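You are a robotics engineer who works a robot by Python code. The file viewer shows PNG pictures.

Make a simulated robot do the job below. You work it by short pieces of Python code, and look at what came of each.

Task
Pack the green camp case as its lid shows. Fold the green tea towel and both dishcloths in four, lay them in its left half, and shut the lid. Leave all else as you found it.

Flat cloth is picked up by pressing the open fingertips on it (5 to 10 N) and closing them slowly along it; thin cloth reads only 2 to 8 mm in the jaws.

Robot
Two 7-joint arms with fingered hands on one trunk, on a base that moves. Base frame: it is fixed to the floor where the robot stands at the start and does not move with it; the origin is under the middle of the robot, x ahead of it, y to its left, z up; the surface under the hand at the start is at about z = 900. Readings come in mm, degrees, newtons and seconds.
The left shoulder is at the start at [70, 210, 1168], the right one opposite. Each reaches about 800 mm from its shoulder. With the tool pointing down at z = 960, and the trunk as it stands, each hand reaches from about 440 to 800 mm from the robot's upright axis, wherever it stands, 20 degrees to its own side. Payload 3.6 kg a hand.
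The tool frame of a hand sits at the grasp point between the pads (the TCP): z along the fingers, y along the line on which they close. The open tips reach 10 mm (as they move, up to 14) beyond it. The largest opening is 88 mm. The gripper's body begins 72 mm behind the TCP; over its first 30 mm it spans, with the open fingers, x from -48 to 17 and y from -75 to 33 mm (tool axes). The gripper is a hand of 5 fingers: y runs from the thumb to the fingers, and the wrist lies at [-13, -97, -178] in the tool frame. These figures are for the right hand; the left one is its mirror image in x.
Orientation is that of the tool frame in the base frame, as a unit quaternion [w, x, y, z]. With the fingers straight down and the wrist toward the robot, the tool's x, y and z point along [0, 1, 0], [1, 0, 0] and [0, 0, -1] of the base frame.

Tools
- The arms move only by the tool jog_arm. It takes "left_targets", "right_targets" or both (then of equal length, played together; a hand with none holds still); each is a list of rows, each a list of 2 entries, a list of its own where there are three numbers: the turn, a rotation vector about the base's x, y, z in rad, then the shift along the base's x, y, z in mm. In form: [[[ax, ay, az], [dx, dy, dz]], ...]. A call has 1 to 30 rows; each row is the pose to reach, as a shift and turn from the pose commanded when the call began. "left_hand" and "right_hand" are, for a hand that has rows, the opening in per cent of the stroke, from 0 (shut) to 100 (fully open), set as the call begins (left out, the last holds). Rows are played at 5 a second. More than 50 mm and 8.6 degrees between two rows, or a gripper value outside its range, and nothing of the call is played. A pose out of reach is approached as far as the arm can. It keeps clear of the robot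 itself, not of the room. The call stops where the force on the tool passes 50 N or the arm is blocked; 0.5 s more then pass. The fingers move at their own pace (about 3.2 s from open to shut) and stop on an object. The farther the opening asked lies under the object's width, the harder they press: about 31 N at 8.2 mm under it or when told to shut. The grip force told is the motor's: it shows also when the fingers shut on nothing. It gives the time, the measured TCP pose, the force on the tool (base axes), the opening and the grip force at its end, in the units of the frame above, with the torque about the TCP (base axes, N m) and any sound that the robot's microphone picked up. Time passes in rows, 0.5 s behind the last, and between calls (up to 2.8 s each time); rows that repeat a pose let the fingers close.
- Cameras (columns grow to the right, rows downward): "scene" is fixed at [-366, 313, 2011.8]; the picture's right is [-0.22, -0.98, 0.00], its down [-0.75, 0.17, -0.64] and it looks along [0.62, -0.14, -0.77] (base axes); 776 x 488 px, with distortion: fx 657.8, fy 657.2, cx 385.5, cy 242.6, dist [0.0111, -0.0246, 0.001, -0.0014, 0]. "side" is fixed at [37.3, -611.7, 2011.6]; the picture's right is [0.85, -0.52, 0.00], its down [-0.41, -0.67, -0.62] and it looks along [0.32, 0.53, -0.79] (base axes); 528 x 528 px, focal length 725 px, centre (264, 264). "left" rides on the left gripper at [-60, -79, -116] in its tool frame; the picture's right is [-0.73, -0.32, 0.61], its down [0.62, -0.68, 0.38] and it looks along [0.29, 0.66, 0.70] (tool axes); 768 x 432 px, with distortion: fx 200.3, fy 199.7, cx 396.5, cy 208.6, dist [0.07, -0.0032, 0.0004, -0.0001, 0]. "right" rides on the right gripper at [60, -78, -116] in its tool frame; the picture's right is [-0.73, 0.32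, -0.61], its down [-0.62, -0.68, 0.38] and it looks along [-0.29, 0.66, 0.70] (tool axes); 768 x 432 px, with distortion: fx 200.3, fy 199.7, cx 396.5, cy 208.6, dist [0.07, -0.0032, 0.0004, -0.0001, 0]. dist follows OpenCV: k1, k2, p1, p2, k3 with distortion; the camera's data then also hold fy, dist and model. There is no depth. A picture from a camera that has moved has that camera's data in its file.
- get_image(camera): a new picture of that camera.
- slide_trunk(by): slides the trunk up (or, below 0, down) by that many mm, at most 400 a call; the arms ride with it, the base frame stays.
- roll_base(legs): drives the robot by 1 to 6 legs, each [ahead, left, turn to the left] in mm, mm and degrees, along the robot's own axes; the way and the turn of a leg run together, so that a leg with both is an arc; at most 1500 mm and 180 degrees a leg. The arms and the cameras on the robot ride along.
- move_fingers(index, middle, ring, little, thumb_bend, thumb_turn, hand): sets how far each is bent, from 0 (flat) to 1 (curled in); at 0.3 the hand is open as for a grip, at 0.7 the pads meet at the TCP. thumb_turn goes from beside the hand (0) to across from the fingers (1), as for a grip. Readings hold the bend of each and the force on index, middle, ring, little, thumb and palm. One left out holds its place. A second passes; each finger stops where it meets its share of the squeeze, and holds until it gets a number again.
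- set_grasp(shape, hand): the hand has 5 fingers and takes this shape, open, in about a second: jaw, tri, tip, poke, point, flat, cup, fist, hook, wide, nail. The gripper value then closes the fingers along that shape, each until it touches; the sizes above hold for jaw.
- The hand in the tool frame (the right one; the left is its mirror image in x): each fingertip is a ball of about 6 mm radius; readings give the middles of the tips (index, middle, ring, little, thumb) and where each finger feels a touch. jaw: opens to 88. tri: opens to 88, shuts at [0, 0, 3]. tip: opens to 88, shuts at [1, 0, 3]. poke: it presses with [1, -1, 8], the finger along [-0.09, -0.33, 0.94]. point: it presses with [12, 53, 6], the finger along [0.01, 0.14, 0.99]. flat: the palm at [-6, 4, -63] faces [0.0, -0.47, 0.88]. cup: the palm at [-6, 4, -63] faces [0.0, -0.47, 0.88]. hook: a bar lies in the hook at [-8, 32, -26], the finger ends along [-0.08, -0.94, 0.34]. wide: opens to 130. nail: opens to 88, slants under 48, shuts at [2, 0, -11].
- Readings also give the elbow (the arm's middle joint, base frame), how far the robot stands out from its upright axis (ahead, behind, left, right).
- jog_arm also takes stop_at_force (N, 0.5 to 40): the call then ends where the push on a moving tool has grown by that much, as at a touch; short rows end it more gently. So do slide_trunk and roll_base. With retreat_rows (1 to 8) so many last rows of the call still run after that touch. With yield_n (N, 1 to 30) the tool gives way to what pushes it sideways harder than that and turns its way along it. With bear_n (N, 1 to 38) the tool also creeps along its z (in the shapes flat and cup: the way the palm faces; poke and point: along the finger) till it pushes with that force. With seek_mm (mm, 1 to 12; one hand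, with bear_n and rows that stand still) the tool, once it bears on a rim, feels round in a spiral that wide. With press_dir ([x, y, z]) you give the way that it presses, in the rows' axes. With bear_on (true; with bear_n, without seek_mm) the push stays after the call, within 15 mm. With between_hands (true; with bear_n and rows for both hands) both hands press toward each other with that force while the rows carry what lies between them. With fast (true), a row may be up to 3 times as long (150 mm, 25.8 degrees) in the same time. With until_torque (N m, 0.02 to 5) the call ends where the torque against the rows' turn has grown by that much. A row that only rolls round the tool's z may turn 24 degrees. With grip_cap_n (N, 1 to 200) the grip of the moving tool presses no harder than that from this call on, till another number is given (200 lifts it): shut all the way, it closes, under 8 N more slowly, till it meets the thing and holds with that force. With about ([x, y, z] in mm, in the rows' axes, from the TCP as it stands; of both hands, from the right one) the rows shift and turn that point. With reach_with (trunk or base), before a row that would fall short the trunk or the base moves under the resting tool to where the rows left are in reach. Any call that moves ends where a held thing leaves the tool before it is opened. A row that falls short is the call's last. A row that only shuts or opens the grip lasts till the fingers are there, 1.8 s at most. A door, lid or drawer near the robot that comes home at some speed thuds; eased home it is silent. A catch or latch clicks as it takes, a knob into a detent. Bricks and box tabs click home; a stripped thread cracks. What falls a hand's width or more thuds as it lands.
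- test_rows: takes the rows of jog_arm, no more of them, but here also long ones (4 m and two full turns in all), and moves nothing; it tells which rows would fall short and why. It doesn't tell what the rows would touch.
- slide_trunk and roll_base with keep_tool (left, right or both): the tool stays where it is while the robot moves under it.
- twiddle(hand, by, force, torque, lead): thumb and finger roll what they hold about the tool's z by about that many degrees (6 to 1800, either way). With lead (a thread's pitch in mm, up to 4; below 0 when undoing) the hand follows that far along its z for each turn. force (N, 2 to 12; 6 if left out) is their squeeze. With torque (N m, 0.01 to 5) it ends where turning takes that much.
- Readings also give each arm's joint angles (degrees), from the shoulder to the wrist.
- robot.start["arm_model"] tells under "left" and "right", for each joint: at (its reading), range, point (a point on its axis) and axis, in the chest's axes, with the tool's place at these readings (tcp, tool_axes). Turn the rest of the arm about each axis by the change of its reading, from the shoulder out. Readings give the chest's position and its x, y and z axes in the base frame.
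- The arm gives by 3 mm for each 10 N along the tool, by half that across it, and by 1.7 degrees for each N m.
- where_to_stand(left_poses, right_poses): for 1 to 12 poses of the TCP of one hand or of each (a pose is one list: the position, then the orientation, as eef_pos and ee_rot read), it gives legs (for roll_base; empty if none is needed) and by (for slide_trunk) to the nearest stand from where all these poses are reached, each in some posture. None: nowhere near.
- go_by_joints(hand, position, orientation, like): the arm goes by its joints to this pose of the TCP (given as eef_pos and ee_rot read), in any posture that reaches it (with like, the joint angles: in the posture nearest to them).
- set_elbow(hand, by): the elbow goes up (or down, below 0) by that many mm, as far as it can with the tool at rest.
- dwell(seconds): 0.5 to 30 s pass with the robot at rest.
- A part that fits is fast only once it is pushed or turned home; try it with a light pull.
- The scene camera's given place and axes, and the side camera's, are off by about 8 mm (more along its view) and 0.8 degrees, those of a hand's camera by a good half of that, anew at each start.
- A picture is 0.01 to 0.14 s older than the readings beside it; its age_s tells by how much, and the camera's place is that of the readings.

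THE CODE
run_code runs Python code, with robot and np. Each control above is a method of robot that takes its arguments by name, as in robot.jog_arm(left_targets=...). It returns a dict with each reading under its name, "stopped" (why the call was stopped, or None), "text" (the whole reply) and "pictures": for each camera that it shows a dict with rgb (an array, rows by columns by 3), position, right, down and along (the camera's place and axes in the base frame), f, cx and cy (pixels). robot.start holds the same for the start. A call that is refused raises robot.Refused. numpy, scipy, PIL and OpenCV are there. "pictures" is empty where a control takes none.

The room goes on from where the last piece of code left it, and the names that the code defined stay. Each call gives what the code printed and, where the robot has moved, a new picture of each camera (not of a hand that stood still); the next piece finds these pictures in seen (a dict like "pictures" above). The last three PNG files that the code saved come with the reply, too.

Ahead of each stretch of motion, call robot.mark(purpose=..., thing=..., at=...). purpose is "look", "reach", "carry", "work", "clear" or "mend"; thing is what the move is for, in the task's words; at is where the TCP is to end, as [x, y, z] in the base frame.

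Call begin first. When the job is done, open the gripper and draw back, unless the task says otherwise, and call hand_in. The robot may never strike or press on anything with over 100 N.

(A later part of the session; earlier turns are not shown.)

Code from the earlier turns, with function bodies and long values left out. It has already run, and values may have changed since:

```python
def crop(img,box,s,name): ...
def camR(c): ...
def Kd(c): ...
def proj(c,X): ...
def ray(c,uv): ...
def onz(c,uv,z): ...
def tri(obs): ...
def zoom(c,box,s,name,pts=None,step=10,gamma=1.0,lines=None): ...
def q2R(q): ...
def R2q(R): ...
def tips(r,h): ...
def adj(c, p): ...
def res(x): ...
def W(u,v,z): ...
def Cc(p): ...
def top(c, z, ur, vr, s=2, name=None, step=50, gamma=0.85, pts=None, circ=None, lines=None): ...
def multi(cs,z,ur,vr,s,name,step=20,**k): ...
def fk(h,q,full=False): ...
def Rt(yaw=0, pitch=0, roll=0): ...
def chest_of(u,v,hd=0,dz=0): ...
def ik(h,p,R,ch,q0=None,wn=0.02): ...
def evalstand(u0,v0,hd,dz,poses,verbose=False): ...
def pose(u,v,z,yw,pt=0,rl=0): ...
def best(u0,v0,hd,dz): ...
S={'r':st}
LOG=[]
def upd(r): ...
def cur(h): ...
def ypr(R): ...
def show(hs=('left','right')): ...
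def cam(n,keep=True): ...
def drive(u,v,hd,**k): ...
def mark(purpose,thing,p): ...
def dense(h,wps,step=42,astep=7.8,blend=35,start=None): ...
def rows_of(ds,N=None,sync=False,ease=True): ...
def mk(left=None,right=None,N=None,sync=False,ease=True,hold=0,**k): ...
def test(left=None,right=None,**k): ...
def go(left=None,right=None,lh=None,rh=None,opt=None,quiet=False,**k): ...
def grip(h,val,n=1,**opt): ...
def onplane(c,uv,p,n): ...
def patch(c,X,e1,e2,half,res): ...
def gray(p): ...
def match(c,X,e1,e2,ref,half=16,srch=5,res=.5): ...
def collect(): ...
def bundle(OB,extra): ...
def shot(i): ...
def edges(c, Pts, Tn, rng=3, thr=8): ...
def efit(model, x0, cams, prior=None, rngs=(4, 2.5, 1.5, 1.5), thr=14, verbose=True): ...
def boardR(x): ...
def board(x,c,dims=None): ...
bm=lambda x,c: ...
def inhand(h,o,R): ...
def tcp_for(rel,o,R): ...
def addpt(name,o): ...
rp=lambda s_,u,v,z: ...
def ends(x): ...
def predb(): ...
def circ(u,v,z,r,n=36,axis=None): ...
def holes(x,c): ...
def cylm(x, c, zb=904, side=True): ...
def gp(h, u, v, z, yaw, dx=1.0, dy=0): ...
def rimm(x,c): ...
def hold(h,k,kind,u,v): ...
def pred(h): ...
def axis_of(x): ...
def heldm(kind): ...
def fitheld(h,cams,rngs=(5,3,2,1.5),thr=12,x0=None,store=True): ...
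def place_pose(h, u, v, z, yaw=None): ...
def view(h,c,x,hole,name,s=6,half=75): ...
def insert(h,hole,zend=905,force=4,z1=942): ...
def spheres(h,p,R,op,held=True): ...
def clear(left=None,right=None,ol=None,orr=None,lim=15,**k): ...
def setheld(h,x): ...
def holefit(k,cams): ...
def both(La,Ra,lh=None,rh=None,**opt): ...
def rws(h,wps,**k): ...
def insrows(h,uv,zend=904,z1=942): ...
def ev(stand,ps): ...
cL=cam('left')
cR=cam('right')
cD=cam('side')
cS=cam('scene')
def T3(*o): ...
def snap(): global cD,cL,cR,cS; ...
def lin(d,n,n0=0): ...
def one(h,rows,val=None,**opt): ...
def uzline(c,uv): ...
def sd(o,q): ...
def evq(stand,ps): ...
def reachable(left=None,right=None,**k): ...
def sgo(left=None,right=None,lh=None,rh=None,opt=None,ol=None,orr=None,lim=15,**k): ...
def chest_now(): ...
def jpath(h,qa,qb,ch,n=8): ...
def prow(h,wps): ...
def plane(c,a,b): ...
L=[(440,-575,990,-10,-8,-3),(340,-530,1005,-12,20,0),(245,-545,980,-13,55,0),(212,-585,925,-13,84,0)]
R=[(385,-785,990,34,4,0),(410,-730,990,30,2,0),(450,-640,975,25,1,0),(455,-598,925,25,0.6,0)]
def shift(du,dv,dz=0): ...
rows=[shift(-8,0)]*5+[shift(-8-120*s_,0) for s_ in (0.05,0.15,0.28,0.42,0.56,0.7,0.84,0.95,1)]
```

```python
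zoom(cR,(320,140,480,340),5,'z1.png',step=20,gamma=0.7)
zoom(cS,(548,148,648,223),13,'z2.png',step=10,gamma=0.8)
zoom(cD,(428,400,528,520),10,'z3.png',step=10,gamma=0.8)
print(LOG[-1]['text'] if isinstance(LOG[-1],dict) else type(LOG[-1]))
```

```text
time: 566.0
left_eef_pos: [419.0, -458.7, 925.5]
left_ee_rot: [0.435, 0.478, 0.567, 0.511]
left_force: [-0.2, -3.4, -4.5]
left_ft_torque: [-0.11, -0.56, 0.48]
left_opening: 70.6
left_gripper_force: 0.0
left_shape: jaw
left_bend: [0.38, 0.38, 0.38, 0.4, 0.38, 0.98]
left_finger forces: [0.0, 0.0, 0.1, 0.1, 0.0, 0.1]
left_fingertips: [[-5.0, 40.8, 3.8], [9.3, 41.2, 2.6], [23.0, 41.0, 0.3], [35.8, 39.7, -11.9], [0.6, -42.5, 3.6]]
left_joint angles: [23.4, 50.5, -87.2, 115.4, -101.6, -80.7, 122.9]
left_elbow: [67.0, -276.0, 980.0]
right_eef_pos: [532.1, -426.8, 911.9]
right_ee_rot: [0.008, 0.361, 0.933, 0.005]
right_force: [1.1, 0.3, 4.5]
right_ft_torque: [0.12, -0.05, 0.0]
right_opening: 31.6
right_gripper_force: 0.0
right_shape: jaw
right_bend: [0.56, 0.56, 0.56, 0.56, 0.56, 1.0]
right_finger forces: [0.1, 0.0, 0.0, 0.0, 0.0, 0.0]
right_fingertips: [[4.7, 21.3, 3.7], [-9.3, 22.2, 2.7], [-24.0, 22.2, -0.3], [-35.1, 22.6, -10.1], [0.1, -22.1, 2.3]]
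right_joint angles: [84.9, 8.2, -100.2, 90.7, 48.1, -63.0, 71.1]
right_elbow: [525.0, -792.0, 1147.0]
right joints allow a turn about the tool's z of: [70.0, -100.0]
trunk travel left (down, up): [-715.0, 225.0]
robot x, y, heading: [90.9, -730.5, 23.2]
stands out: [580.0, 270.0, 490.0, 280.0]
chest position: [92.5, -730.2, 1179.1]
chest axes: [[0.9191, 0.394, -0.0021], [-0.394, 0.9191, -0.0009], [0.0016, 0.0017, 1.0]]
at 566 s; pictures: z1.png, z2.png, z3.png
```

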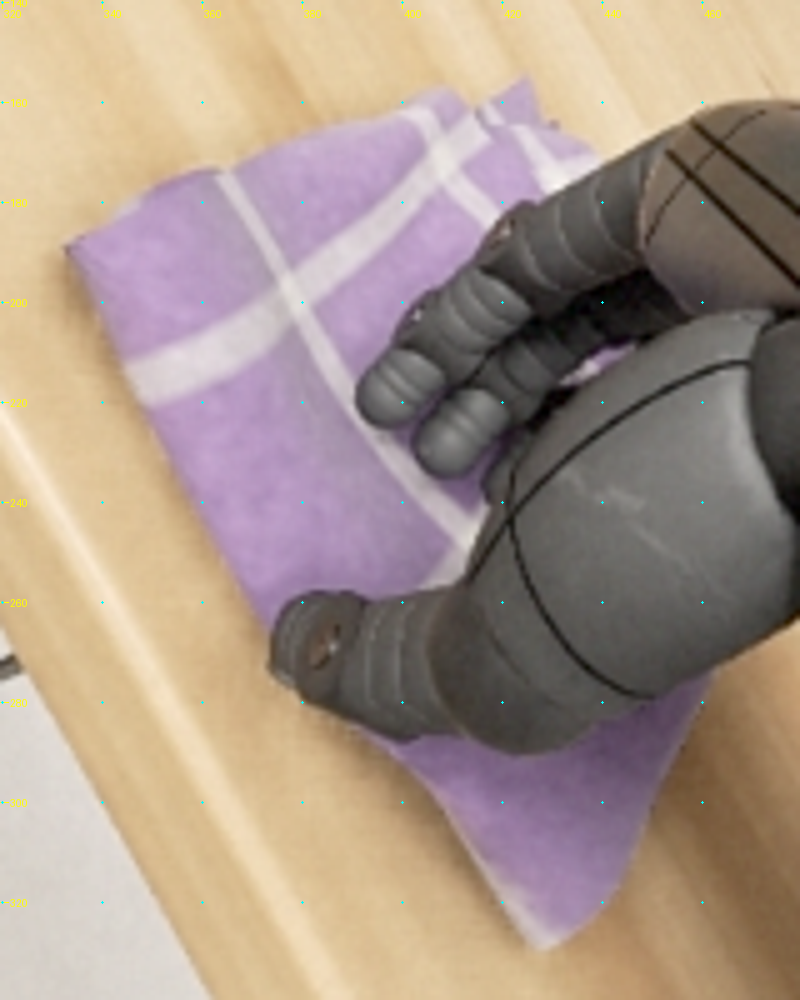

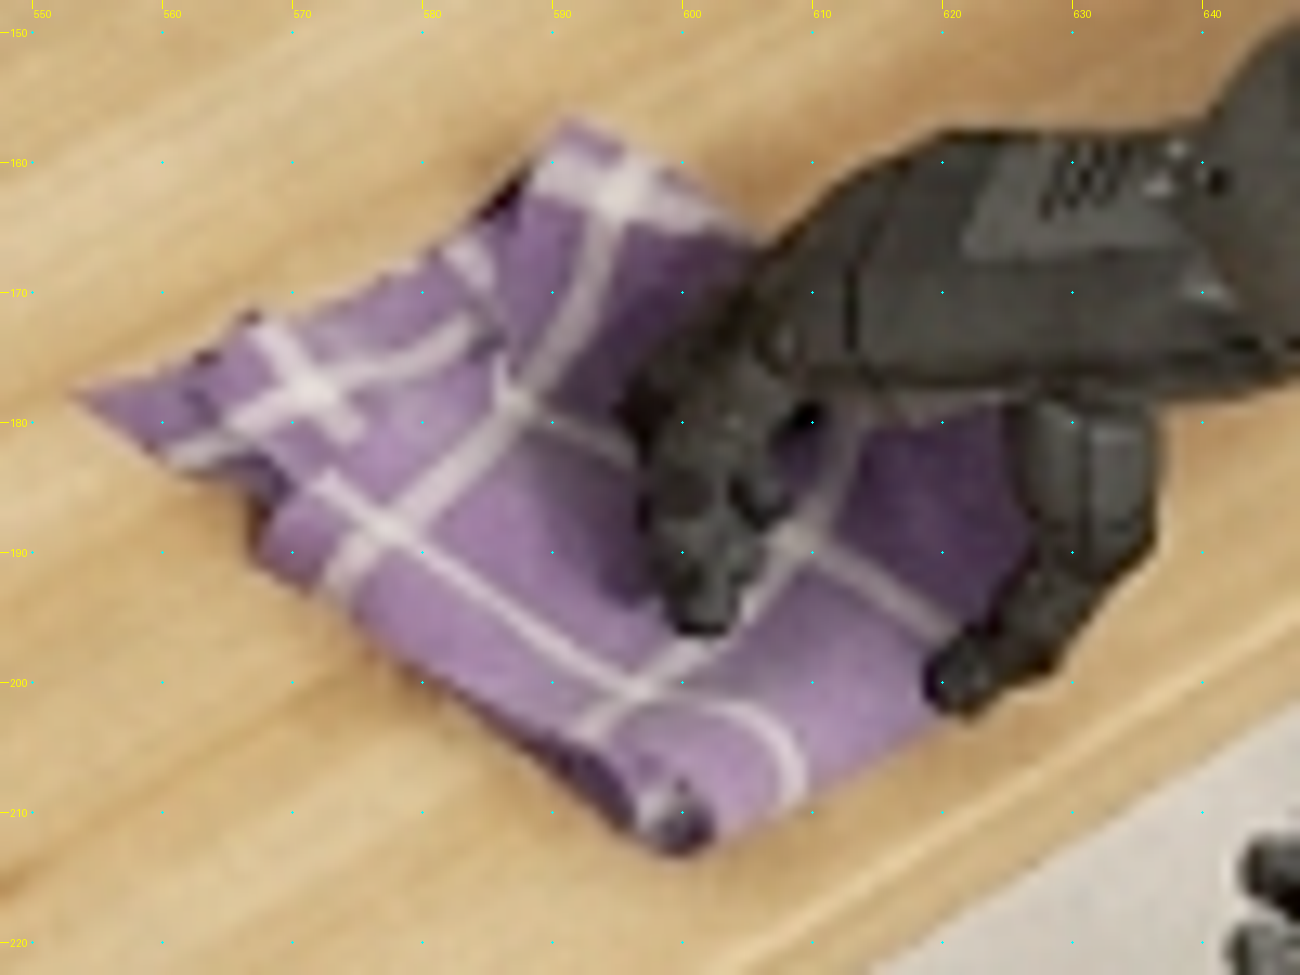

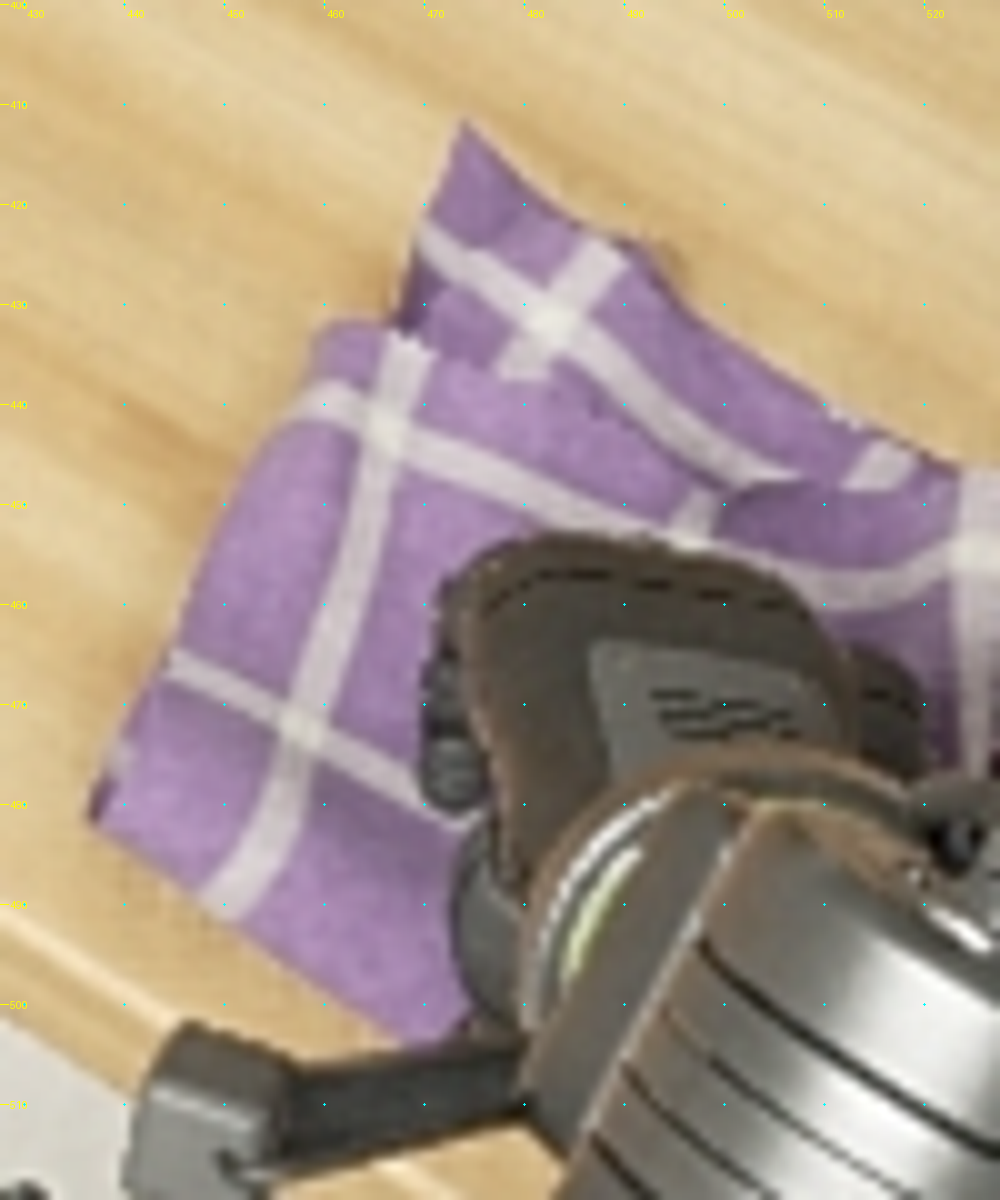

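```python
mark('mend','purple dishcloth',(345,-572,938))
sgo(right=[(328,-598,932,25,1,0),(345,-572,940,18,1,0)],step=12)
snap()
multi([cS,cD,cR],910,(270,470),(-700,-500),3,'m.png',step=20)
zoom(cR,(300,140,500,400),4,'z1.png',step=20,gamma=0.7)
zoom(cS,(548,148,648,223),13,'z2.png',step=10,gamma=0.8)
```

```text
6 rows; hands apart 38 {}
every row is in reach
t 567.7 stopped None base [-196.8 -709.3] 0.6 chest z 1179.0 []
  right [ 344.7 -572.2  937.2] [18.4  0.6  0.5] F [ 0.1 -0.3 -0.2] T [0.04, 0.01, 0.01] open 31.2 grip 0.0 ff [0.1, 0.0, 0.0, 0.0, 0.1, 0.1] q [86.0, 2.0, -97.0, 82.0, 51.0, -67.0, 73.0] elb [ 181. -898. 1155.]
at 568 s; pictures: scene, right, side, m.png, z1.png, z2.png
```

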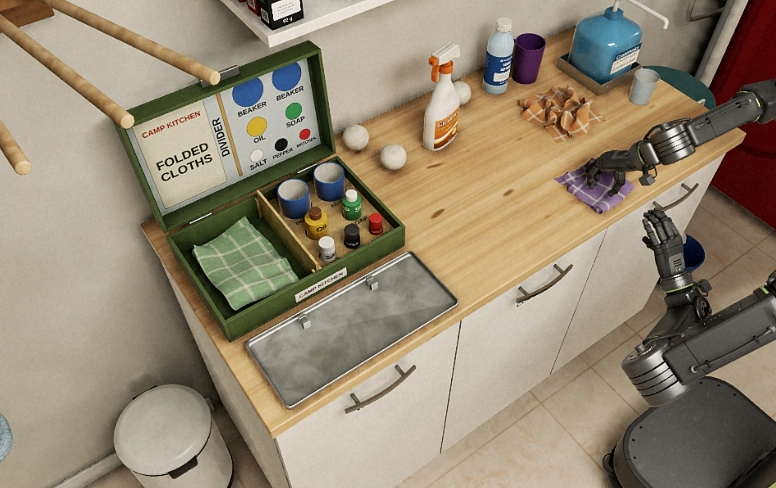

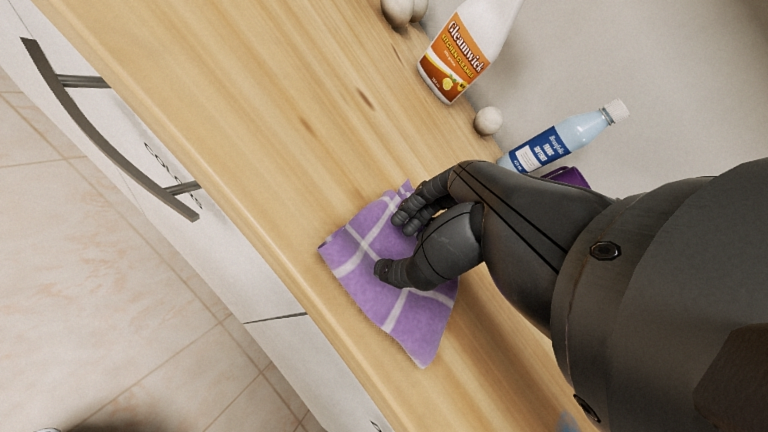

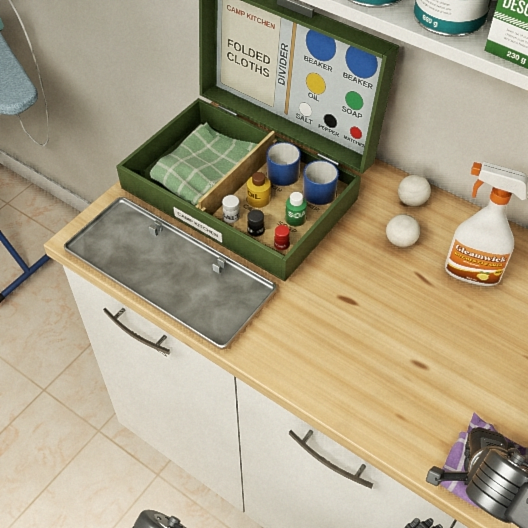

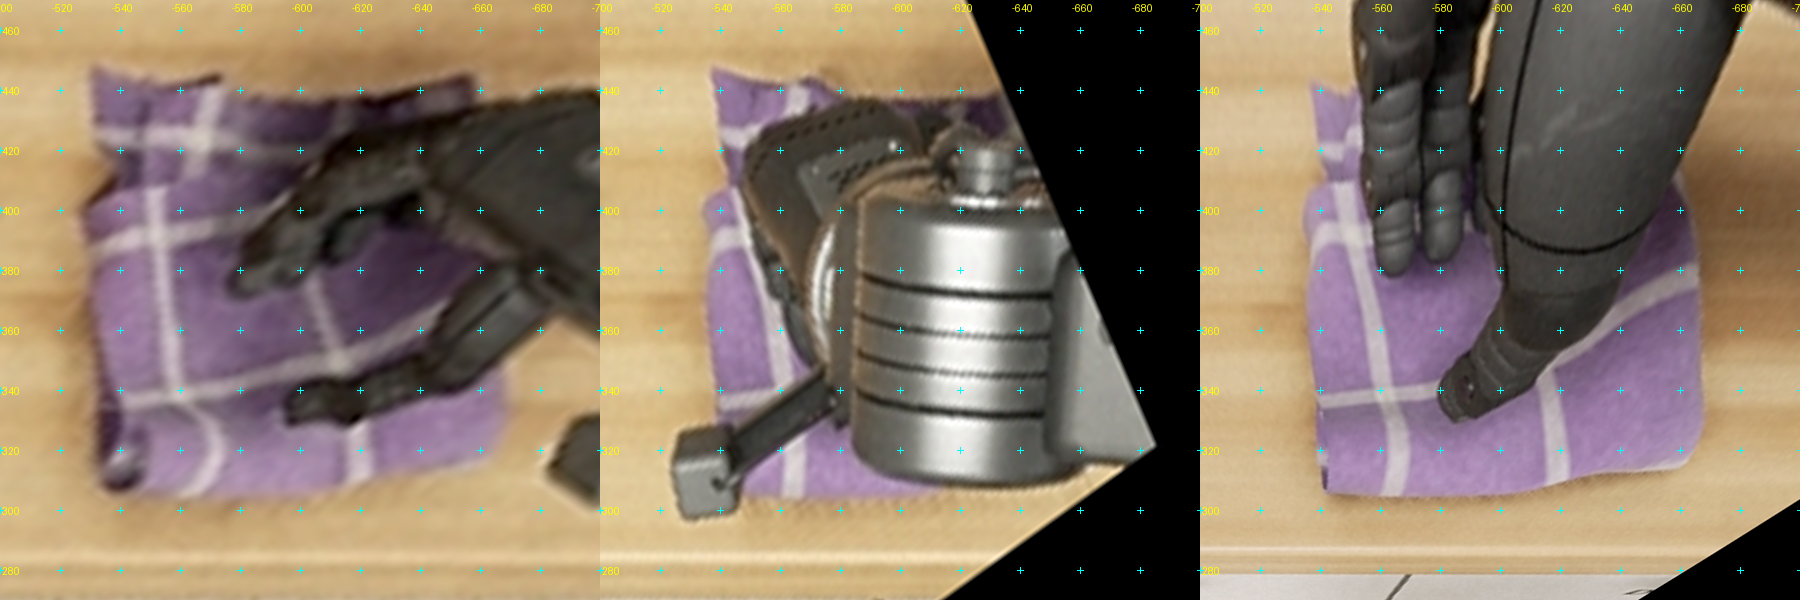

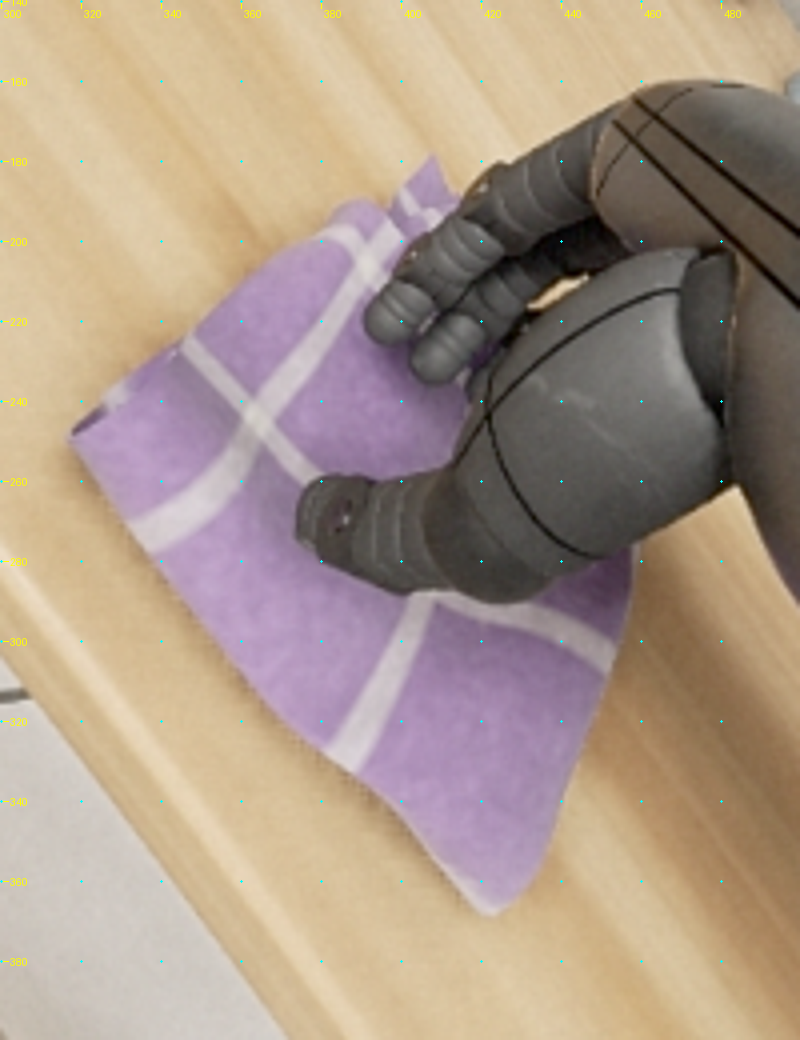

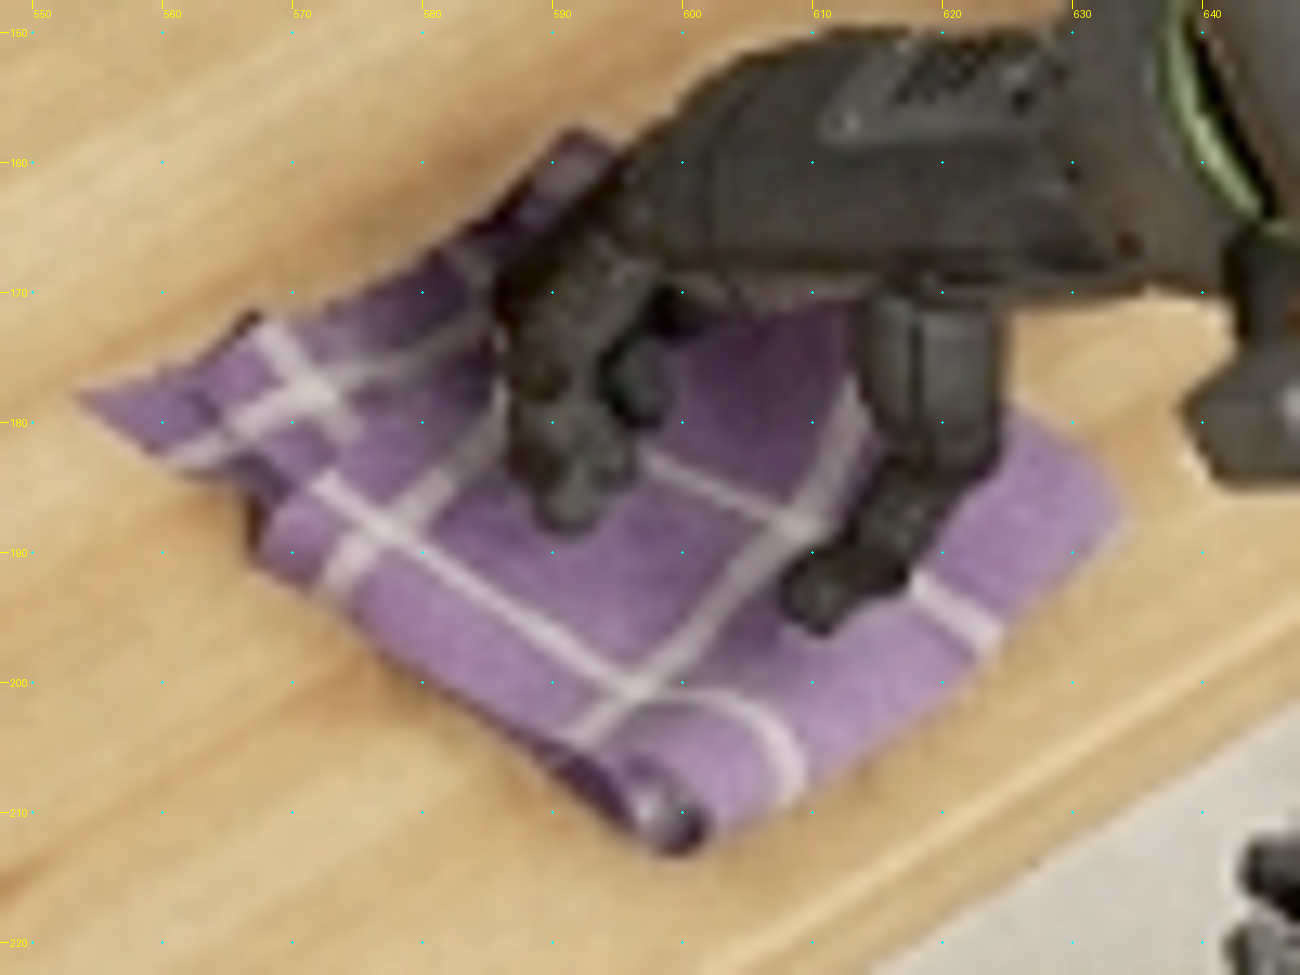

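```python
mark('mend','purple dishcloth',(366,-568,916))
sgo(right=[(346,-568,916,18,0.6,0),(366,-568,916,18,0.6,0,{'step':5})],step=10,blend=1)
snap()
multi([cS,cD,cR],910,(270,470),(-700,-500),3,'m.png',step=20)
zoom(cS,(548,148,648,223),13,'z2.png',step=10,gamma=0.8)
```

```text
8 rows; hands apart 64 {}
every row is in reach
t 570.0 stopped None base [-196.8 -709.3] 0.6 chest z 1180.3 []
  right [ 366.2 -567.6  916.6] [17.9  0.4 -0.2] F [-0.3 -0.8 -0.2] T [0.09, -0.06, 0.02] open 31.6 grip 0.0 ff [0.0, 0.1, 0.0, 0.0, 0.0, 0.0] q [84.0, -1.0, -98.0, 74.0, 51.0, -64.0, 70.0] elb [ 179. -882. 1146.]
at 570 s; pictures: scene, right, side, m.png, z2.png
```

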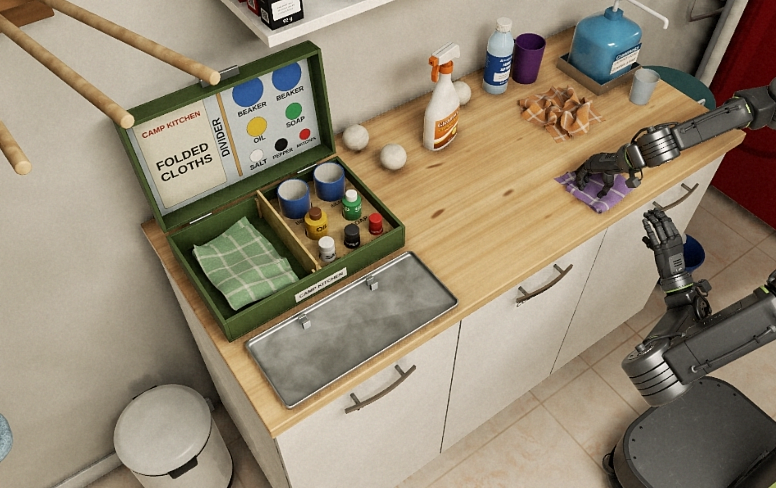

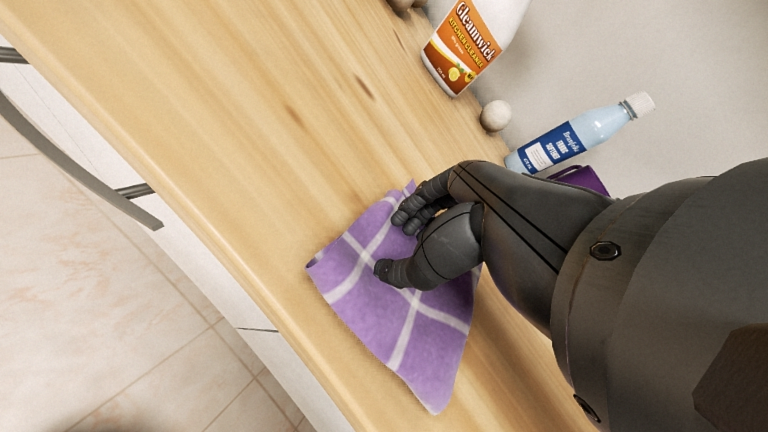

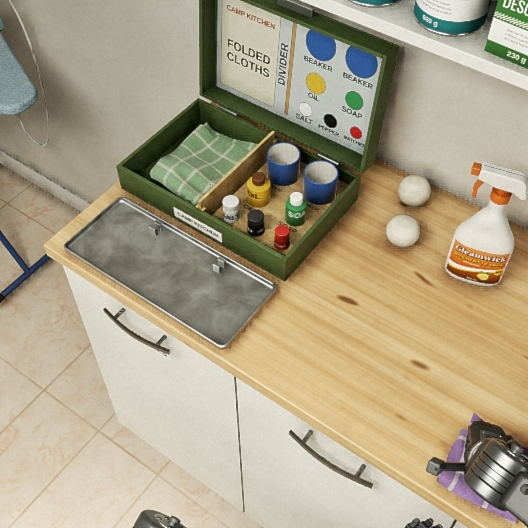

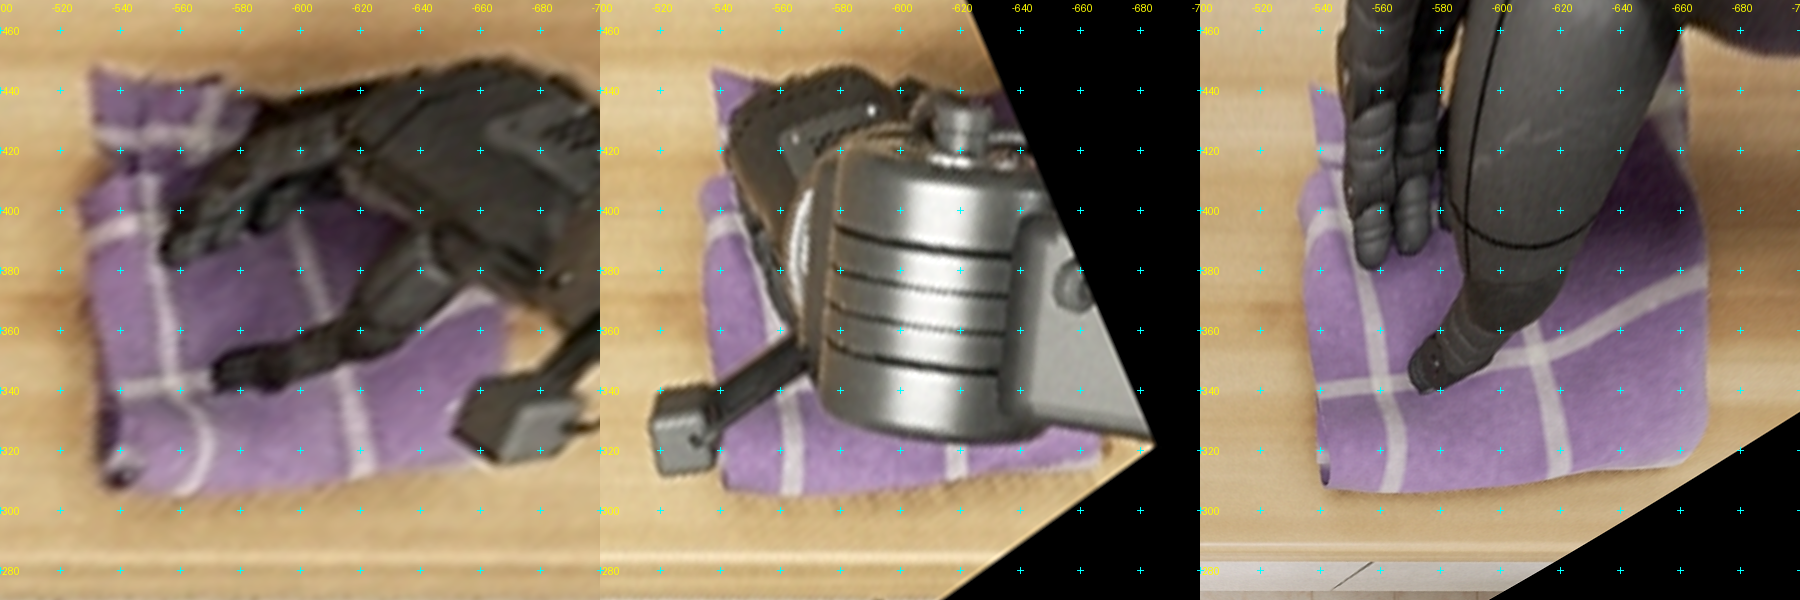

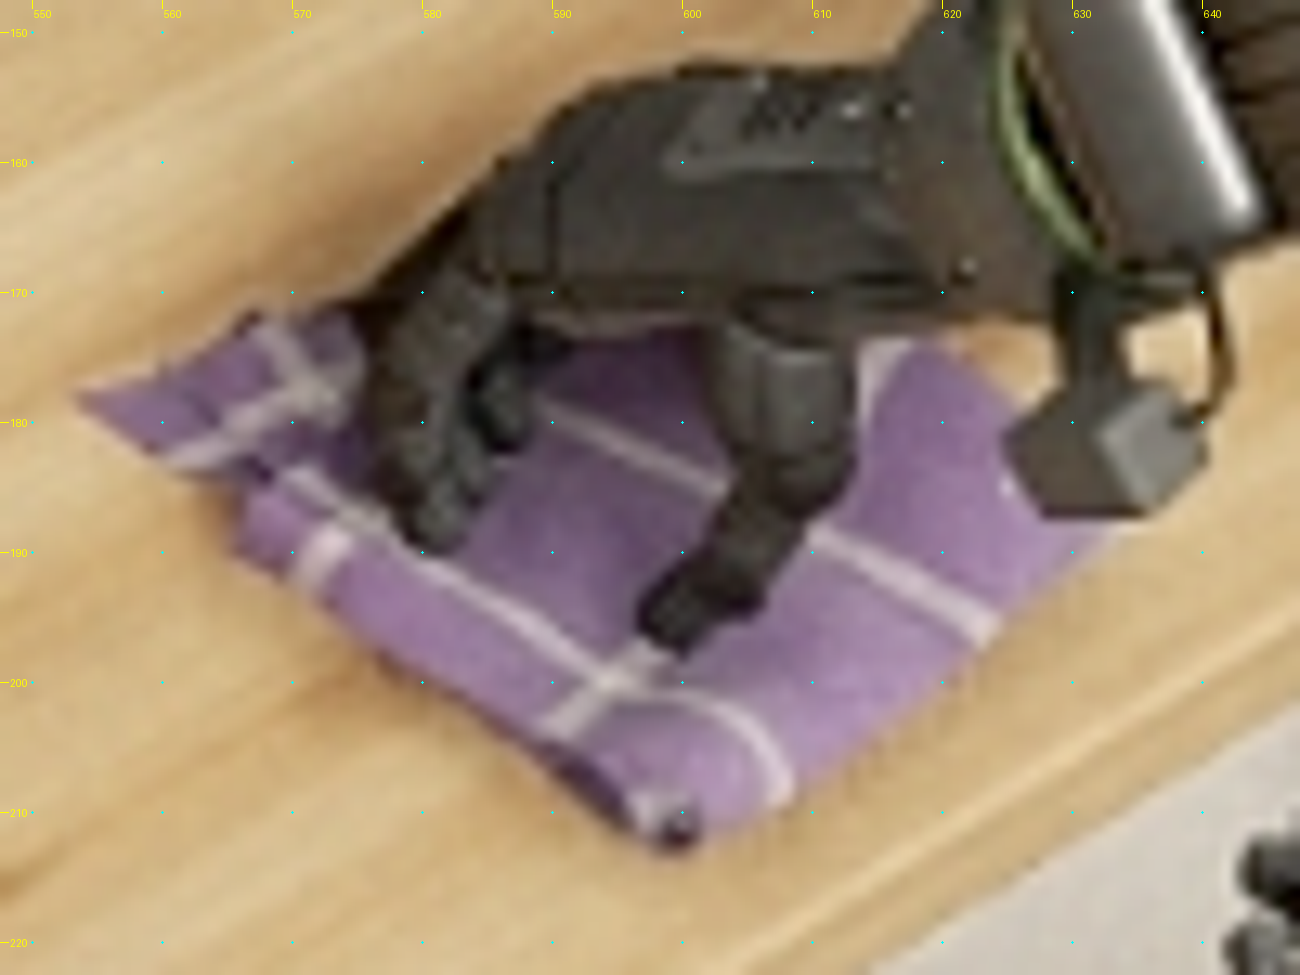

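```python
mark('mend','purple dishcloth',(380,-568,914))
one('right',[shift(0,0,-2.2),shift(4,0,-2.2),shift(9,0,-2.2),shift(14,0,-2.2)])
snap()
multi([cS,cD,cR],910,(270,470),(-700,-500),3,'m.png',step=20)
zoom(cS,(548,148,648,223),13,'z2.png',step=10,gamma=0.8)
```

```text
t 571.3 stopped None base [-196.8 -709.3] 0.6 chest z 1178.6 []
  left [ 210.7 -584.4  925.4] [-10.   84.1  -3. ] F [-1.  -3.3 -4.4] T [-0.33, -0.49, 0.49] open 70.6 grip 0.0 ff [0.1, 0.0, 0.0, 0.1, 0.0, 0.0] q [23.0, 50.0, -87.0, 116.0, -102.0, -81.0, 123.0] elb [ -44. -281.  980.]
  right [ 380.2 -567.8  914.3] [17.9  0.4 -0.2] F [-0.4  0.3  0.6] T [-0.04, -0.02, -0.04] open 31.6 grip 0.1 ff [0.0, 0.0, 0.0, 0.0, 0.0, 0.0] q [82.0, -2.0, -95.0, 70.0, 50.0, -64.0, 65.0] elb [ 176. -878. 1133.]
at 571 s; pictures: scene, right, side, m.png, z2.png
```

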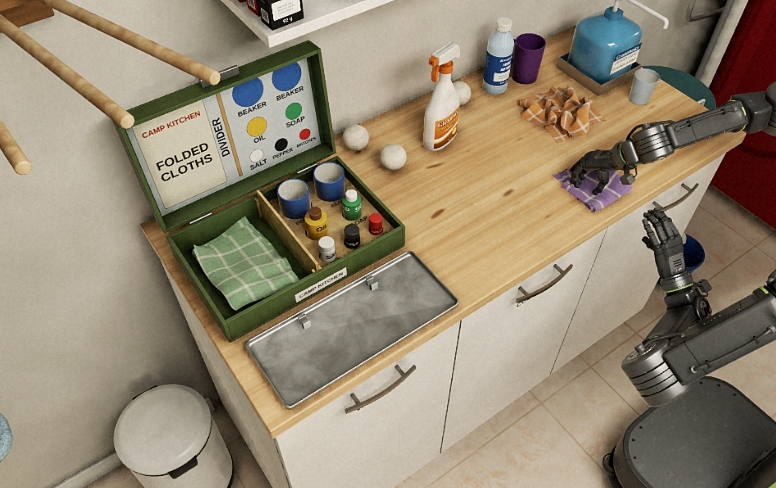

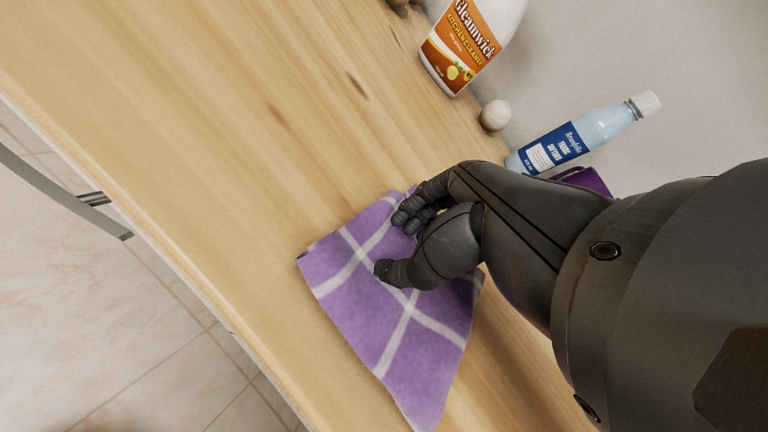

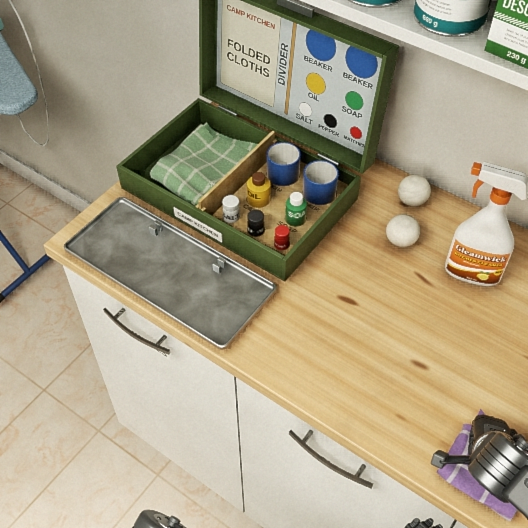

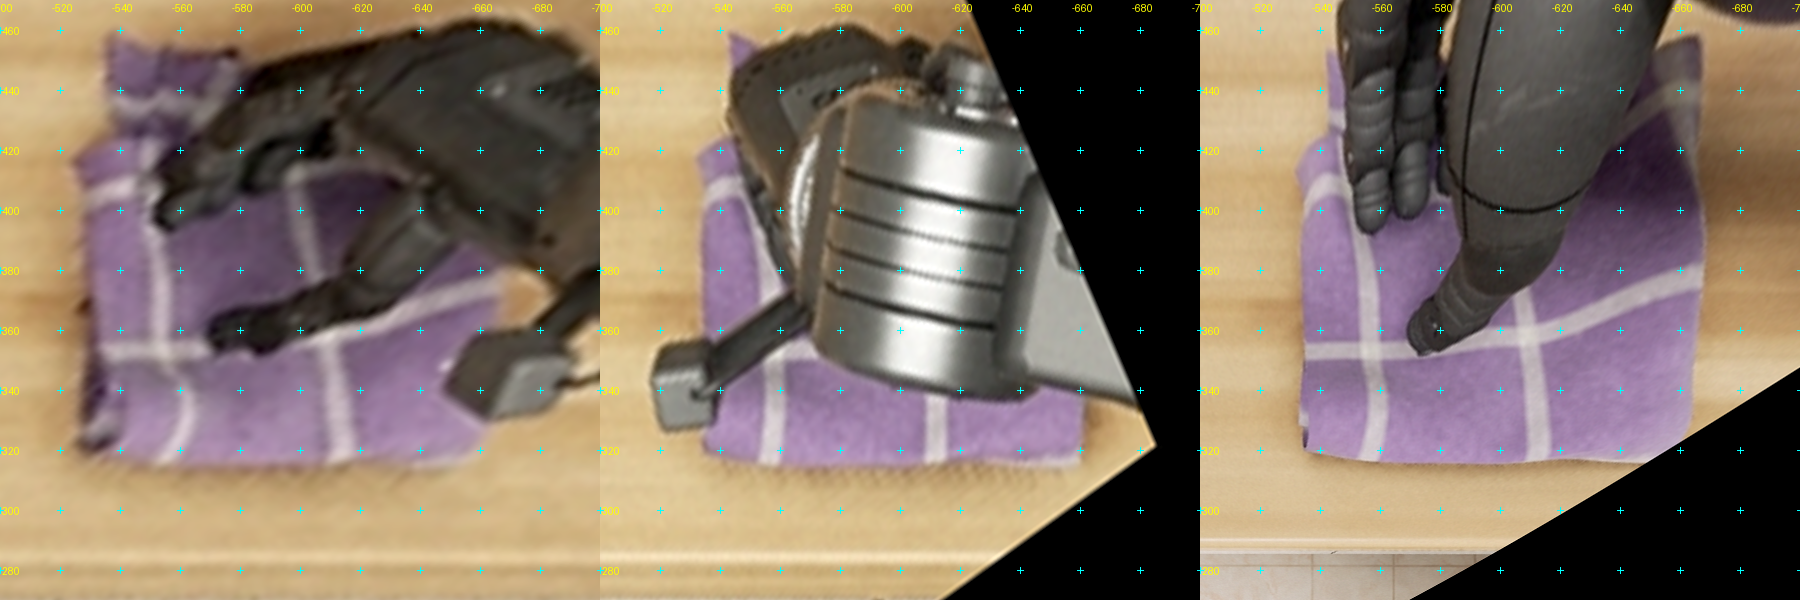

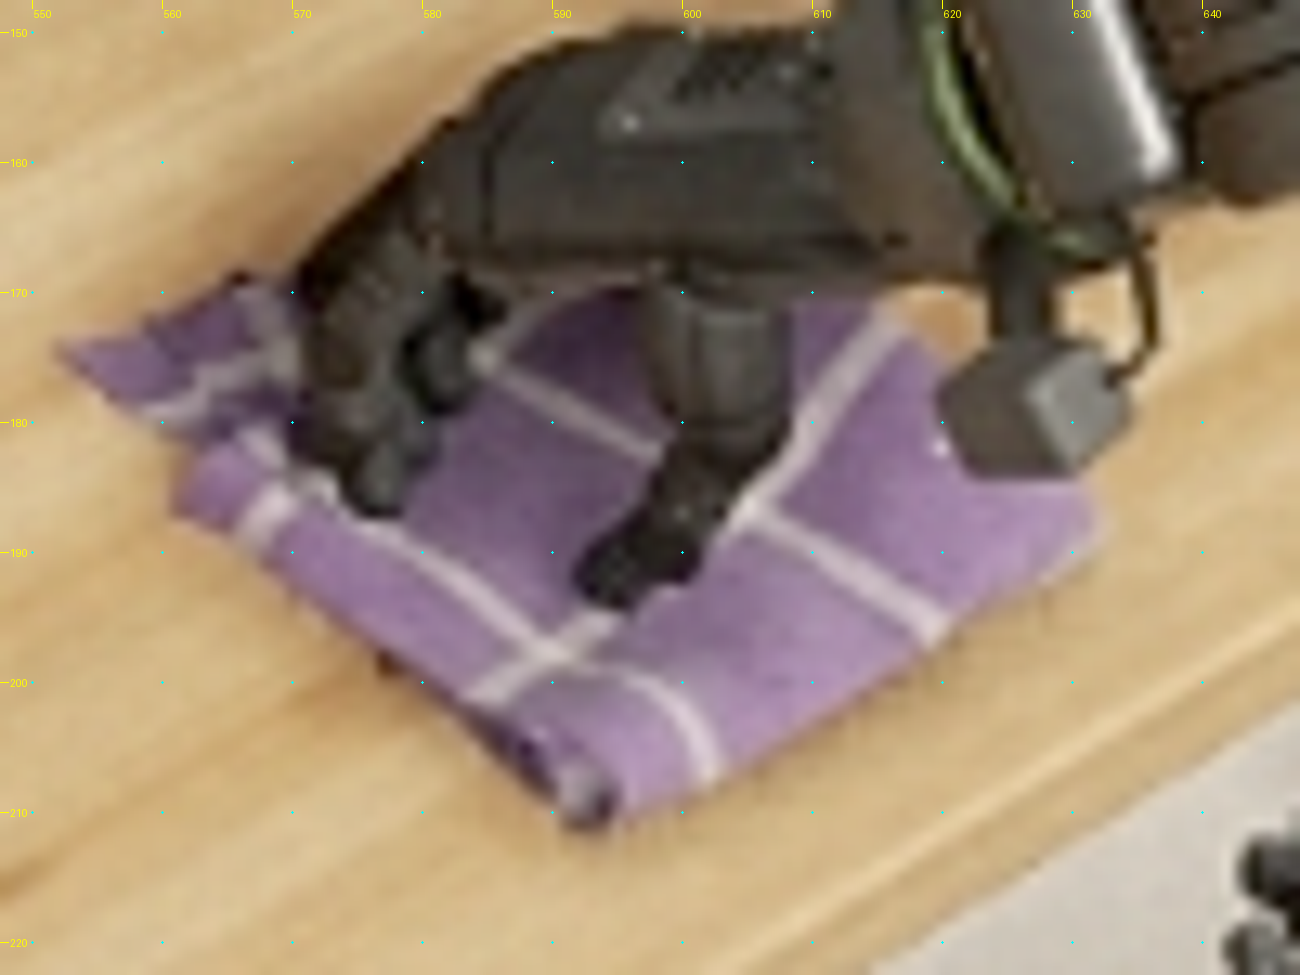

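```python
mark('mend','purple dishcloth',(333,-558,921))
R=[(372,-566,940,16,0,0),(312,-558,944,8,-2,0),(302,-557,936,6,-2,0),(302,-557,922,6,-2,0,{'step':8}),(333,-557,920,6,-2,0,{'step':5})]
sgo(right=R,step=18,blend=2)
snap()
multi([cS,cD,cR],910,(270,470),(-700,-500),3,'m.png',step=20)
zoom(cS,(548,148,648,223),13,'z2.png',step=10,gamma=0.8)
print(Cc(tips(S['r'],'right')))
```

```text
15 rows; hands apart 34 {}
every row is in reach
t 574.6 stopped None base [-196.8 -709.3] 0.6 chest z 1180.0 []
  right [ 332.8 -556.5  920.4] [ 6.1 -1.8 -0. ] F [ 0.1 -0.   0.4] T [-0.01, 0.05, -0.02] open 31.6 grip 0.0 ff [0.0, 0.0, 0.1, 0.1, 0.0, 0.0] q [84.0, -5.0, -97.0, 76.0, 50.0, -76.0, 83.0] elb [ 175. -862. 1143.]
[[ 353.1 -549.4  916.9]
 [ 355.8 -564.1  916.6]
 [ 357.4 -578.   920. ]
 [ 359.3 -589.   929.8]
 [ 310.7 -558.8  918.8]]
at 575 s; pictures: scene, right, side, m.png, z2.png
```

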